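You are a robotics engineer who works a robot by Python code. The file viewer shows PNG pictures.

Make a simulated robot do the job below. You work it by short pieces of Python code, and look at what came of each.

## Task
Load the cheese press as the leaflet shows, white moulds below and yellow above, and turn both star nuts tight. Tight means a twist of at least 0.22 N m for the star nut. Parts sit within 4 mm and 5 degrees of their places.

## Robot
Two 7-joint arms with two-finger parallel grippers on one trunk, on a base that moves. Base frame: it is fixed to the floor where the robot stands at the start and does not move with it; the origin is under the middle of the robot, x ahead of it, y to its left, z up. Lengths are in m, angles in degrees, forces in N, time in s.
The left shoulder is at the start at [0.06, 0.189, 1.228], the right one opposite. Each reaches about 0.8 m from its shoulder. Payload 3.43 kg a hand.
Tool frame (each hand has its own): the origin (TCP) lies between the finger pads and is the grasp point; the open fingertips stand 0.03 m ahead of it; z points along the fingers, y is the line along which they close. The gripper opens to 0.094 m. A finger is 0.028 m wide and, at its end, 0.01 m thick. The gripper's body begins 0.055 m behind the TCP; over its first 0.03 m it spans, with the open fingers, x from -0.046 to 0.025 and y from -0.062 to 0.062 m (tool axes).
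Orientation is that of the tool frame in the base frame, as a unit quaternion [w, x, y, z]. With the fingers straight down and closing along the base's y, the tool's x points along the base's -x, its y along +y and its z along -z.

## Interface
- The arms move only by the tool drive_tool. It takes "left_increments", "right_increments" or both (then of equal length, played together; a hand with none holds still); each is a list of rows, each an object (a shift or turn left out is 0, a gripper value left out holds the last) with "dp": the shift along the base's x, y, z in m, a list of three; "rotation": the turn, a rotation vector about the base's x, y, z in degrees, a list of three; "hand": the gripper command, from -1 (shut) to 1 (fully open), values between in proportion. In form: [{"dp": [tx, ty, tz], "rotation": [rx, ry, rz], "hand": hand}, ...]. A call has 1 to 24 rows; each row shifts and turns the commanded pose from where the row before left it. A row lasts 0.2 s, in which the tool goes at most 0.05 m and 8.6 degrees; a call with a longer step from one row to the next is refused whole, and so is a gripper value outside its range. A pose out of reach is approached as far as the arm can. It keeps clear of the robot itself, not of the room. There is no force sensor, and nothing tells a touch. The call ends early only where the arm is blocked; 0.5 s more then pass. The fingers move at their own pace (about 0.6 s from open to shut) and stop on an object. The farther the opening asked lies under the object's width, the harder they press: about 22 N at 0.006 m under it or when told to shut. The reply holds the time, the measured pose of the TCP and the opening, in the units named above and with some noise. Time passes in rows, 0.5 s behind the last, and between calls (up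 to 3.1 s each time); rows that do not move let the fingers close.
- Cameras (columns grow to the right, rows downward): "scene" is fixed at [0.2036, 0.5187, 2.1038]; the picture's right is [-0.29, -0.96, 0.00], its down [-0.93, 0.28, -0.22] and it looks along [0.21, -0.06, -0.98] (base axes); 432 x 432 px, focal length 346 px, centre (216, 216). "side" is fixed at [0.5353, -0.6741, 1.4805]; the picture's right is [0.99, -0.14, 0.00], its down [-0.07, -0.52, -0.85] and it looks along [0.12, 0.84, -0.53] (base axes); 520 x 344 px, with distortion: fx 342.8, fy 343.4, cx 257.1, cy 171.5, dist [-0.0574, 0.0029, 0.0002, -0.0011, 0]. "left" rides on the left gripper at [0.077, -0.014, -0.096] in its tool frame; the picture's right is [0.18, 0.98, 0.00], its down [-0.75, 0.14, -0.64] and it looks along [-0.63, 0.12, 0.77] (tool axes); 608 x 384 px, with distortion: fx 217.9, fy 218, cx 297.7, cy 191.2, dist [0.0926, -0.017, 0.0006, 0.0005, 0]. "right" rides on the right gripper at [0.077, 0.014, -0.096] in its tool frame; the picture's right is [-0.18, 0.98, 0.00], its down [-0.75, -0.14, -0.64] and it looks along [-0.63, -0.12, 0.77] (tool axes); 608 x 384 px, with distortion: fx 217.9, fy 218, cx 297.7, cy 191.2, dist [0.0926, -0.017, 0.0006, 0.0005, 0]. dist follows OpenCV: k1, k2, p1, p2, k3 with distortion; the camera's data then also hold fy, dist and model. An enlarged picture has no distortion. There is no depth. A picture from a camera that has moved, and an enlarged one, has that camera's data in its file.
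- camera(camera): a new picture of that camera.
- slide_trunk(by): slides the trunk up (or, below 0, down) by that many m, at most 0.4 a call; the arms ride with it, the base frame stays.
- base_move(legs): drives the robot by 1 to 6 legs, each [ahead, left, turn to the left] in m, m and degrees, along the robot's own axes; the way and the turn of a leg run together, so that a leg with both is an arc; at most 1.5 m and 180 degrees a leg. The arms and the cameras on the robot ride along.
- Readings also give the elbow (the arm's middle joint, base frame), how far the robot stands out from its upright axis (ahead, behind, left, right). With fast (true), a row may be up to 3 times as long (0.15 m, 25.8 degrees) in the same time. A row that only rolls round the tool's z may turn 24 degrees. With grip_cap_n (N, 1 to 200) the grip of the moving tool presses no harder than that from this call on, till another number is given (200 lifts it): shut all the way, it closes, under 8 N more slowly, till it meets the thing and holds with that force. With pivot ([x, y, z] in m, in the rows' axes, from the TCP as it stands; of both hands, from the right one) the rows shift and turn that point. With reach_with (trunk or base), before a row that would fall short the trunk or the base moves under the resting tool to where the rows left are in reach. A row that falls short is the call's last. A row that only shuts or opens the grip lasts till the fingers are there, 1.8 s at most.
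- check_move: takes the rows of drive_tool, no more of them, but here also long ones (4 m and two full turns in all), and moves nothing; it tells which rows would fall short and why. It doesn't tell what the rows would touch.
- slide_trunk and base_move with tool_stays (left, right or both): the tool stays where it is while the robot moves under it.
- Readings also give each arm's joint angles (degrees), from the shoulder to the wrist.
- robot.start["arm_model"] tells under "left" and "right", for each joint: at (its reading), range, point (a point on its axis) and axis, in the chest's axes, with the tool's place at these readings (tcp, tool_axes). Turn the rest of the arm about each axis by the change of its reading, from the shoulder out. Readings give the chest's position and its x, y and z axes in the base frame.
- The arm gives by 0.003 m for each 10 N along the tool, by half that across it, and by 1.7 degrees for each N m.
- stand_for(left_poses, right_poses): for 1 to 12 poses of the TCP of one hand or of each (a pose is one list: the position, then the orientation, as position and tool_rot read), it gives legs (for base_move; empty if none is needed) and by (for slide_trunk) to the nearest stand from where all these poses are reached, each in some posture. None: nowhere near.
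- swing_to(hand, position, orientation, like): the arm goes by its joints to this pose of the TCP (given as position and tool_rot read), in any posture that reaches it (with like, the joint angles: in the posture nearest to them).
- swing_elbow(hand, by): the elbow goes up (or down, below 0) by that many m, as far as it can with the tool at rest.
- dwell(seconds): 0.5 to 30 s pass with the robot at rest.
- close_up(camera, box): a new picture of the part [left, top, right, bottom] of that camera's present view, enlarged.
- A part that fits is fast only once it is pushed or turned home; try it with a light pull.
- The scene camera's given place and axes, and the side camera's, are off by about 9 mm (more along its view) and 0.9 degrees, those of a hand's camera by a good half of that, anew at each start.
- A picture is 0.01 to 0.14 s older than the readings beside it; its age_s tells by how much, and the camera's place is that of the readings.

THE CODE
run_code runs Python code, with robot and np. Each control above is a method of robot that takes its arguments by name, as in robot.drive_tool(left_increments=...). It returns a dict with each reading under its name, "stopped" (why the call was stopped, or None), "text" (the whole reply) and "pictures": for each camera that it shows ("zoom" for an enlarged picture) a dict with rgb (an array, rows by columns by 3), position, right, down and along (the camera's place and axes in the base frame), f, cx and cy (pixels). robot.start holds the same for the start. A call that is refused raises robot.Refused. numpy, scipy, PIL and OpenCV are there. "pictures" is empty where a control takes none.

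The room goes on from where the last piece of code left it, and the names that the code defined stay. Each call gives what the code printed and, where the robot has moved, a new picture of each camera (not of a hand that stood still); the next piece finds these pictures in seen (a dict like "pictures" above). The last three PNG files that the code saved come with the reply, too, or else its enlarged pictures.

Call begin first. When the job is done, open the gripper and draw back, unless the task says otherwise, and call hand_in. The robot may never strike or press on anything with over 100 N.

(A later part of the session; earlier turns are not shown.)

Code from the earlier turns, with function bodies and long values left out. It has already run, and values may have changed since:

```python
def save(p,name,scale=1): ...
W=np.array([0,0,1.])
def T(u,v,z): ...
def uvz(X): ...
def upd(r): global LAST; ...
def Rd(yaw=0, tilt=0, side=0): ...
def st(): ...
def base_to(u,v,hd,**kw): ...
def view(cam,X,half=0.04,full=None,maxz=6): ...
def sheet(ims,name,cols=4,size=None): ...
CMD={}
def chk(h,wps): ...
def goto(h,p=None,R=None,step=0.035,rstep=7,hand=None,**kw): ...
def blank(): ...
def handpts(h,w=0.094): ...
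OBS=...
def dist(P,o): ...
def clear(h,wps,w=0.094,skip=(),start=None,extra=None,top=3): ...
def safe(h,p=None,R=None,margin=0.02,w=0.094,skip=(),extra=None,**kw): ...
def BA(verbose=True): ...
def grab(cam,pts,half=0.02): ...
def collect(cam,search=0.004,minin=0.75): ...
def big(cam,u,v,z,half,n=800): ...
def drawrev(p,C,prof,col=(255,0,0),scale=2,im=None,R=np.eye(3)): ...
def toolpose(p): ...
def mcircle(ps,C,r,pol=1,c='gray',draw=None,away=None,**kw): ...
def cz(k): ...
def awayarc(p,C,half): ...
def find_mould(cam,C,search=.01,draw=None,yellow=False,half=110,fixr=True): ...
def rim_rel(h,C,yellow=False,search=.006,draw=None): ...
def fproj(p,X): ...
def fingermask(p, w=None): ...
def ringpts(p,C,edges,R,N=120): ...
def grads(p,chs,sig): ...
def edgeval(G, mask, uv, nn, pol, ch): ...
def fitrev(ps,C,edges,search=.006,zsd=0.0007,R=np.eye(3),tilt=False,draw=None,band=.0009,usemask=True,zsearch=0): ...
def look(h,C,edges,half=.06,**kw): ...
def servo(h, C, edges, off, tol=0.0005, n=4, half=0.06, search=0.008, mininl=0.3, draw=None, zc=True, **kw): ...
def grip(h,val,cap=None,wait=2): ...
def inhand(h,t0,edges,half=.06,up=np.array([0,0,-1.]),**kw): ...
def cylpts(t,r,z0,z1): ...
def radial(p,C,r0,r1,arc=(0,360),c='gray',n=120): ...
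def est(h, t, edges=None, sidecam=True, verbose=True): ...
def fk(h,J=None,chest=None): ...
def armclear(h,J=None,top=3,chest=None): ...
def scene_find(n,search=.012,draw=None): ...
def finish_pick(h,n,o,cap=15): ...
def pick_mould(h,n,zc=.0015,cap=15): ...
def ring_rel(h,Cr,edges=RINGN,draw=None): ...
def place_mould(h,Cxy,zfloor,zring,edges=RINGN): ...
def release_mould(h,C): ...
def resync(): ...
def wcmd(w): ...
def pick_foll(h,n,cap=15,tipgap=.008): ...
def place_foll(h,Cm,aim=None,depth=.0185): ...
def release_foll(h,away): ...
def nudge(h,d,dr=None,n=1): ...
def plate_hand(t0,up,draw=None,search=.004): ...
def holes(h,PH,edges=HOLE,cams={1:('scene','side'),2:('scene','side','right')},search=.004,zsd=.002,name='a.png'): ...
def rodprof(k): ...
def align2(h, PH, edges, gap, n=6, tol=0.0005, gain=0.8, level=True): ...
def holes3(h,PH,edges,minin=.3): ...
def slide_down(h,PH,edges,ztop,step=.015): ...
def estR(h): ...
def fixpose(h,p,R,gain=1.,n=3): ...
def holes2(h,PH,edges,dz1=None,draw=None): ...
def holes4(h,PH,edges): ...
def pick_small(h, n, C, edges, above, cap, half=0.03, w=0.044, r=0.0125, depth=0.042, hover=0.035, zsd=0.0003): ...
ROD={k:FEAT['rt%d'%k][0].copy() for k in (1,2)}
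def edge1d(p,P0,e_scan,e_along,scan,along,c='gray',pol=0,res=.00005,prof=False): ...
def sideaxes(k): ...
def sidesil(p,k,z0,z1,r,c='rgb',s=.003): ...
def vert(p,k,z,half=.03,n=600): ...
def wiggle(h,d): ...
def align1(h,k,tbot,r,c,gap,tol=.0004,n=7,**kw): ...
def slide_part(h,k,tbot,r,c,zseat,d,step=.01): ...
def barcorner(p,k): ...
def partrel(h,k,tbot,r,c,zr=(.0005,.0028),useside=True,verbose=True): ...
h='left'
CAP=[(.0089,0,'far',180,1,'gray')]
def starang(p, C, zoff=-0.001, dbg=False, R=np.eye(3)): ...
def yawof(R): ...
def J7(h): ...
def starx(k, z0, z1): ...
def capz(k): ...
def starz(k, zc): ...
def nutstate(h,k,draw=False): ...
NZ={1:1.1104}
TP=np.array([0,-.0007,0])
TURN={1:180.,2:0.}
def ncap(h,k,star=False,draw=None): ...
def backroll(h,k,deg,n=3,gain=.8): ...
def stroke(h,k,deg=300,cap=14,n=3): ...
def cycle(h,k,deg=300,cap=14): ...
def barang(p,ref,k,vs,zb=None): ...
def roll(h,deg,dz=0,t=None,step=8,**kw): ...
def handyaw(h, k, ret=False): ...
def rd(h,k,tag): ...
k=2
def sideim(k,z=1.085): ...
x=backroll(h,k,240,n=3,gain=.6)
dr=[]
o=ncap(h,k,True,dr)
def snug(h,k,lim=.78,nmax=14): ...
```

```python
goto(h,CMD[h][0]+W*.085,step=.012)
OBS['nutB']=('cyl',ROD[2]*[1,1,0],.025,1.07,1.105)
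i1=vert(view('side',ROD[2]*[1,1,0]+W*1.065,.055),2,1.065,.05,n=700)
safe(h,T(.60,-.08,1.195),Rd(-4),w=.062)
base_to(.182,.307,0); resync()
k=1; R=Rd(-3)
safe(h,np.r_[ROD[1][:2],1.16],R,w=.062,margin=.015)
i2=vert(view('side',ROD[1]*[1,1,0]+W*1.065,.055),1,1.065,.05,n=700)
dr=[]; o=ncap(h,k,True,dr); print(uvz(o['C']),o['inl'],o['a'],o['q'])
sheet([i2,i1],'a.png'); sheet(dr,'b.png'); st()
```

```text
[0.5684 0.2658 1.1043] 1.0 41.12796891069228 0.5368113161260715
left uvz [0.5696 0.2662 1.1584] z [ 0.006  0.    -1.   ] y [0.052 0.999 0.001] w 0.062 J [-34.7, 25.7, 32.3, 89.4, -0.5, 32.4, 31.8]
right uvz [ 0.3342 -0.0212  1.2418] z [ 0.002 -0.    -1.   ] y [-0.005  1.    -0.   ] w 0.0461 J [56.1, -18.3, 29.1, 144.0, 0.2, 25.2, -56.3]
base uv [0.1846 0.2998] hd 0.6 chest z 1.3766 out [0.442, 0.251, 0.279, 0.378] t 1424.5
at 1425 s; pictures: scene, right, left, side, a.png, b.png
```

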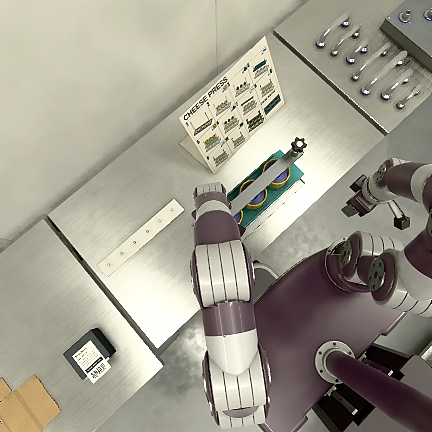

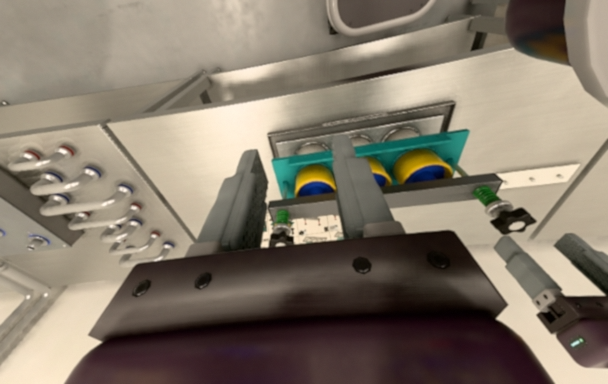

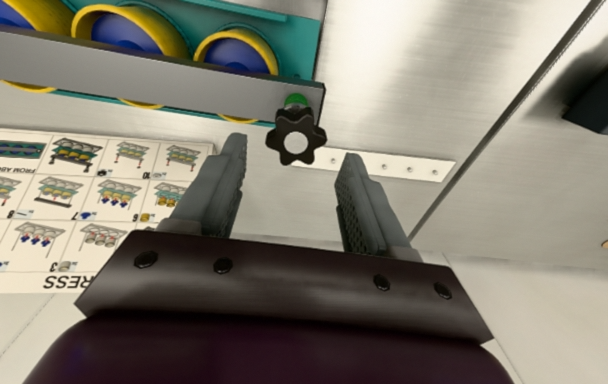

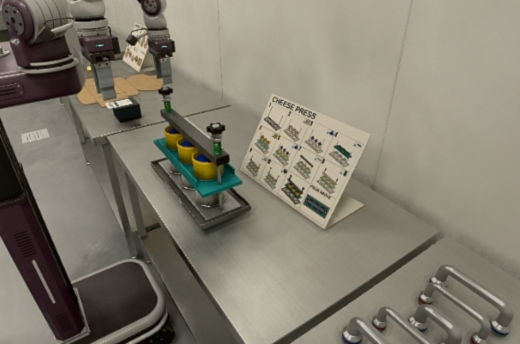

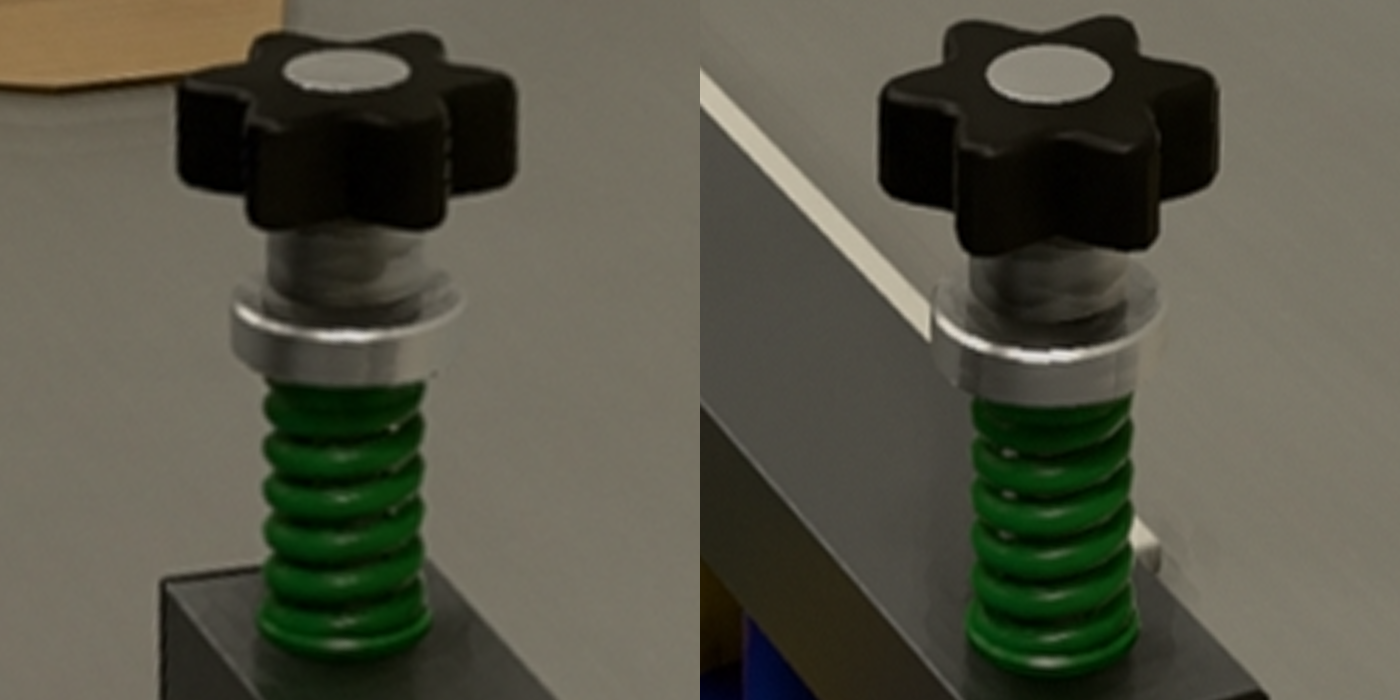

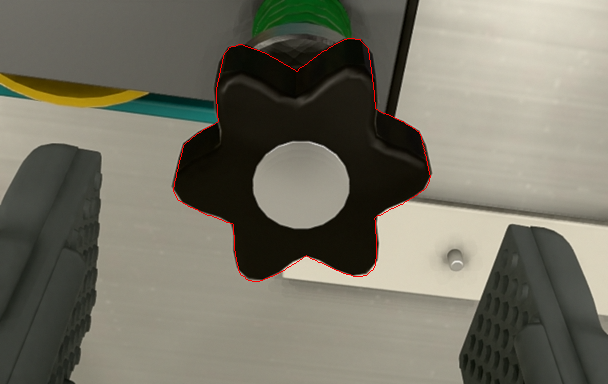

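```python
o=servo(h,np.r_[ROD[k][:2],NZ[1]],CAP,W*.025-R@TP,half=.035,search=.004,zsd=.0005,tol=.0006)
nudge(h,o['C']+W*.004-R@TP-o['tp'],n=4)
o=ncap(h,k); print((o['t']*1000).round(1)); nudge(h,o['tR']@((o['t']-TP)*[.6,.8,0]))
roll(h,-1,t=TP); b0,a0=rd(h,k,'open')
grip(h,-1,200,wait=4); l,a=rd(h,k,'grip')
for i in range(8):
    roll(h,-1,t=TP); l,a=rd(h,k,'turn')
    if l-max(b0,.1)>.8 and i>0: break
upd(robot.dwell(seconds=1)); l,a=rd(h,k,'dwell')
grip(h,wcmd(.062),200,wait=3); l2,a2=rd(h,k,'open'); print('spring-back %.2f deg = %.2f N m; nut turned %.1f'%(l-l2,(l-l2)/1.7,(a0-a2+30)%60-30)); blank()
```

```text
servo [ -0.43   0.88 -29.63] inl 1.0 at [0.5684 0.2658 1.1043]
  servo [-0.51  0.59  0.11] inl 1.0 at [0.5678 0.2648 1.1045]
  servo [ 0.65 -0.06  0.01] inl 1.0 at [0.5692 0.2653 1.105 ]
  servo [-0.18 -0.51  0.01] inl 1.0 at [0.5692 0.2665 1.1042]
[ 0.  -1.8  4.2]
open     cmd -4.00 lag cam 0.054 (n11) read 0.08 J7 31.0 | rel -15.19 nut 40.86 q 0.71 w 0.0620 t [-0.7  0.2  5.1]
grip     cmd -4.00 lag cam -0.035 (n11) read 0.08 J7 30.7 | rel -15.07 nut 40.89 q 0.64 w 0.0447 t [-0.9 -0.6  4.4]
turn     cmd -5.00 lag cam 0.851 (n11) read 0.83 J7 30.9 | rel -15.03 nut 40.83 q 0.64 w 0.0447 t [-0.8 -0.6  4.2]
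turn     cmd -6.00 lag cam 1.202 (n11) read 1.24 J7 29.7 | rel -14.35 nut 40.85 q 0.65 w 0.0450 t [-0.7 -0.7  4.2]
dwell    cmd -6.00 lag cam 1.139 (n11) read 1.02 J7 29.7 | rel -14.30 nut 40.84 q 0.65 w 0.0450 t [-0.7 -0.7  4.2]
open     cmd -6.00 lag cam 0.064 (n11) read 0.10 J7 28.5 | rel -13.16 nut 40.90 q 0.71 w 0.0620 t [-0.4 -0.   4.2]
spring-back 1.08 deg = 0.63 N m; nut turned -0.0
at 1433 s; pictures: scene, left, side, a.png
```

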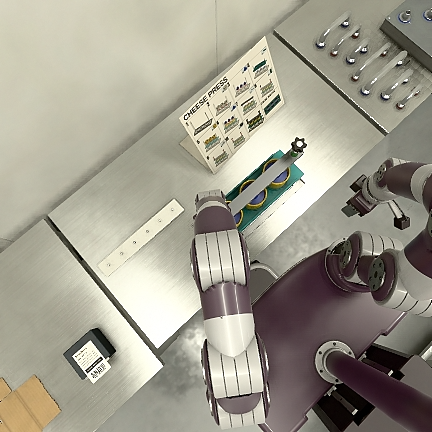

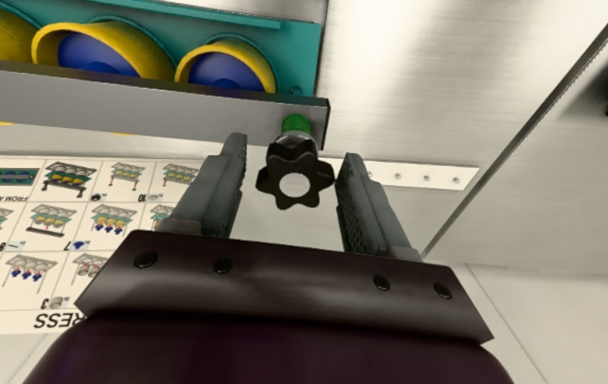

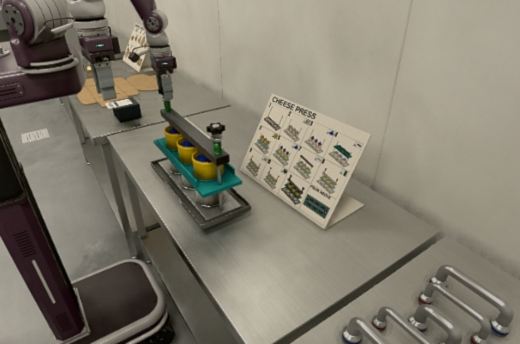

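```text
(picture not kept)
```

```python
goto(h,CMD[h][0]+W*.10,step=.015)
safe(h,T(.45,.33,1.27),Rd(0),w=.094,hand=1)
grip('right',1,200,wait=3)
base_to(.10,.20,0); resync()
upd(robot.dwell(seconds=3))
Cp=T(.569,.087,.95)
z1=view('side',Cp,.2); save(z1,'a.png',2)
z2=view('scene',Cp,.26); save(z2,'b.png',2)
ims=[view(c,Cp,.22) for c in ('left','right')]
sheet([i['rgb'][::-1,::-1] for i in ims if i is not None],'c.png'); st()
```

```text
left uvz [0.3659 0.2282 1.2691] z [-0.001  0.006 -1.   ] y [0.014 1.    0.006] w 0.0943 J [-37.8, -7.1, 29.6, 120.2, -0.3, 37.5, 37.5]
right uvz [ 0.2463 -0.1214  1.2413] z [ 0.     0.002 -1.   ] y [0.003 1.    0.002] w 0.0936 J [55.9, -18.6, 30.3, 143.2, 0.3, 25.1, -56.2]
base uv [0.0961 0.2059] hd -0.5 chest z 1.3772 out [0.324, 0.26, 0.28, 0.385] t 1445.2
at 1445 s; pictures: scene, right, left, side, a.png, b.png, c.png
```

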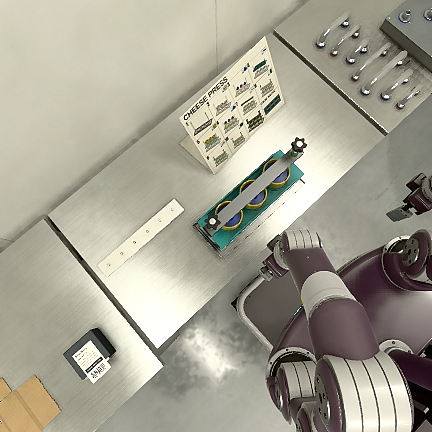

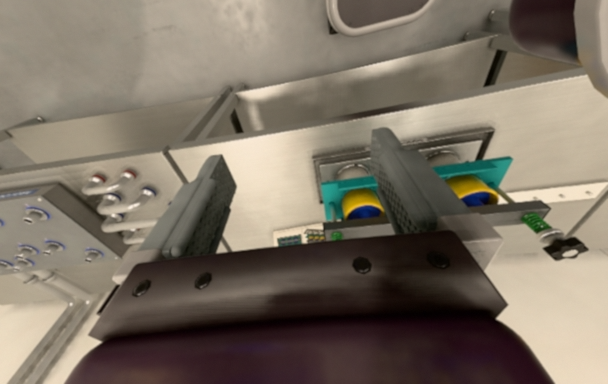

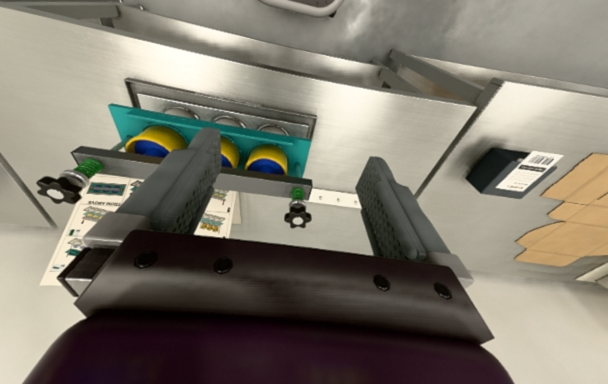

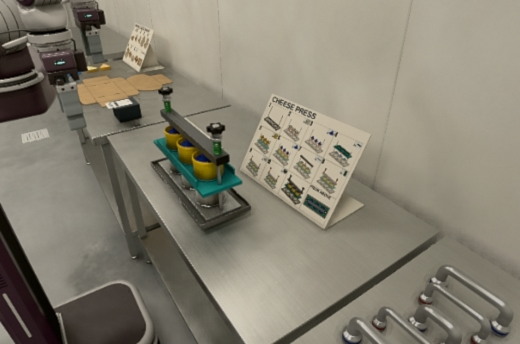

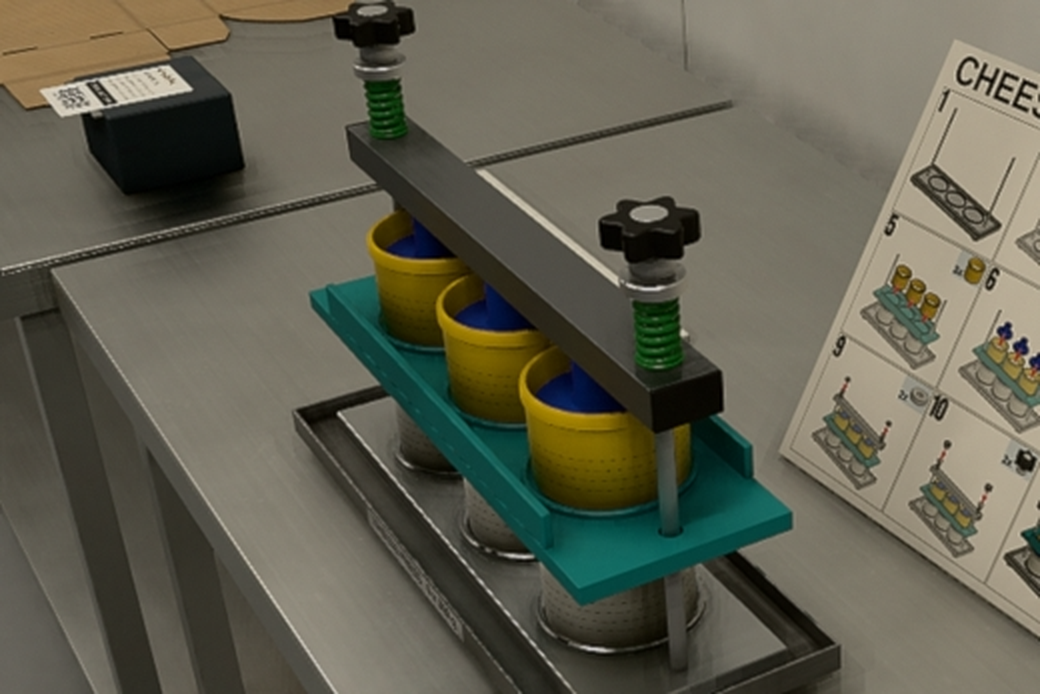

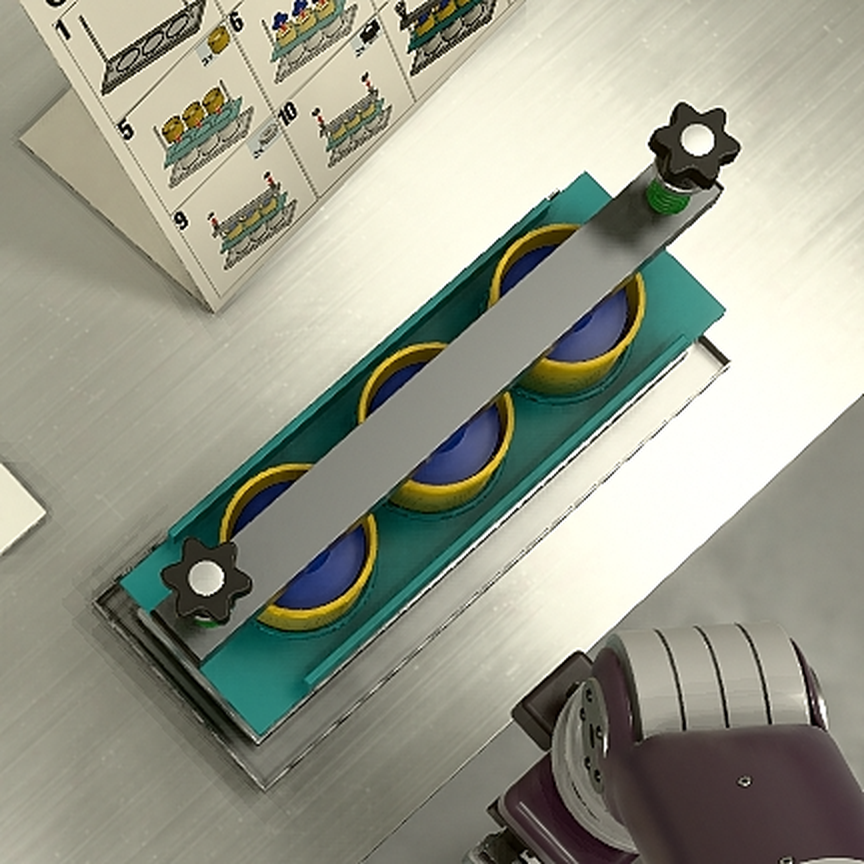

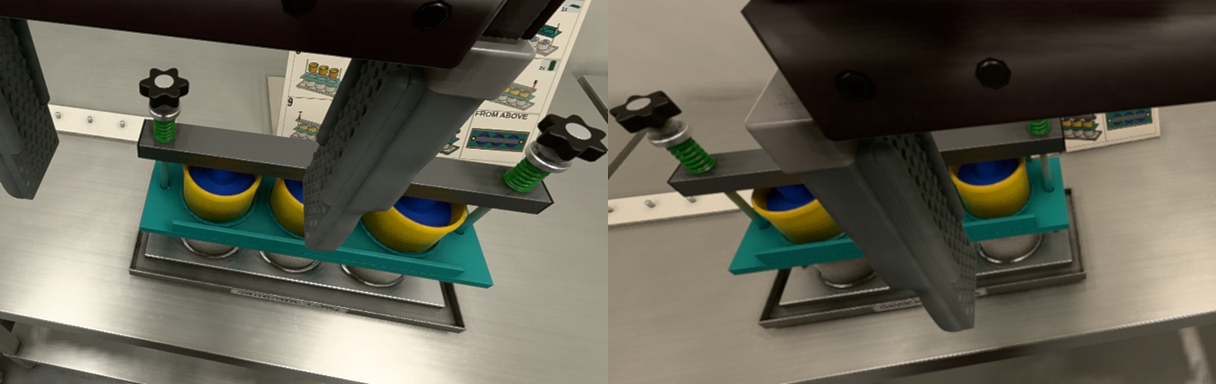

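```python
j1=vert(view('side',ROD[2]*[1,1,0]+W*1.065,.055),2,1.065,.05,n=700)
j2=vert(view('side',ROD[1]*[1,1,0]+W*1.065,.055),1,1.065,.05,n=700)
for kk in (1,2):
    p=view('side',np.r_[ROD[kk][:2],1.097],.04); o=fitrev(p,np.r_[ROD[kk][:2],1.1043],CAP,search=.003,zsd=.0003,usemask=False)
    print(kk,uvz(o['C']),round(o['inl'],2))
sheet([i2,j2,i1,j1],'a.png',size=380)
```

```text
1 [0.5693 0.268  1.1044] 0.88
2 [ 0.5687 -0.0922  1.1044] 0.94
at 1445 s; pictures: a.png
```

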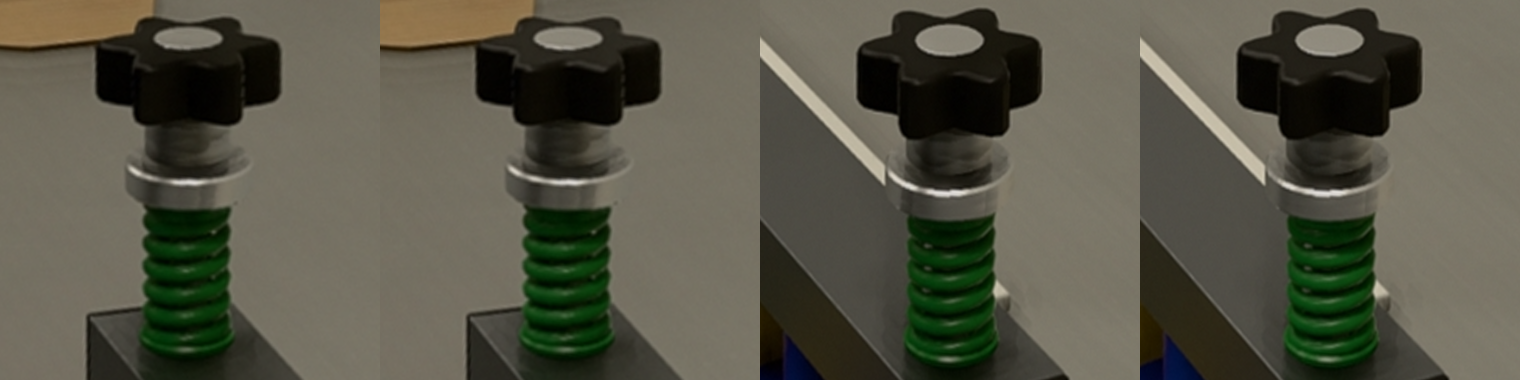

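Request:
hand_in()

```text
Handed in.
```

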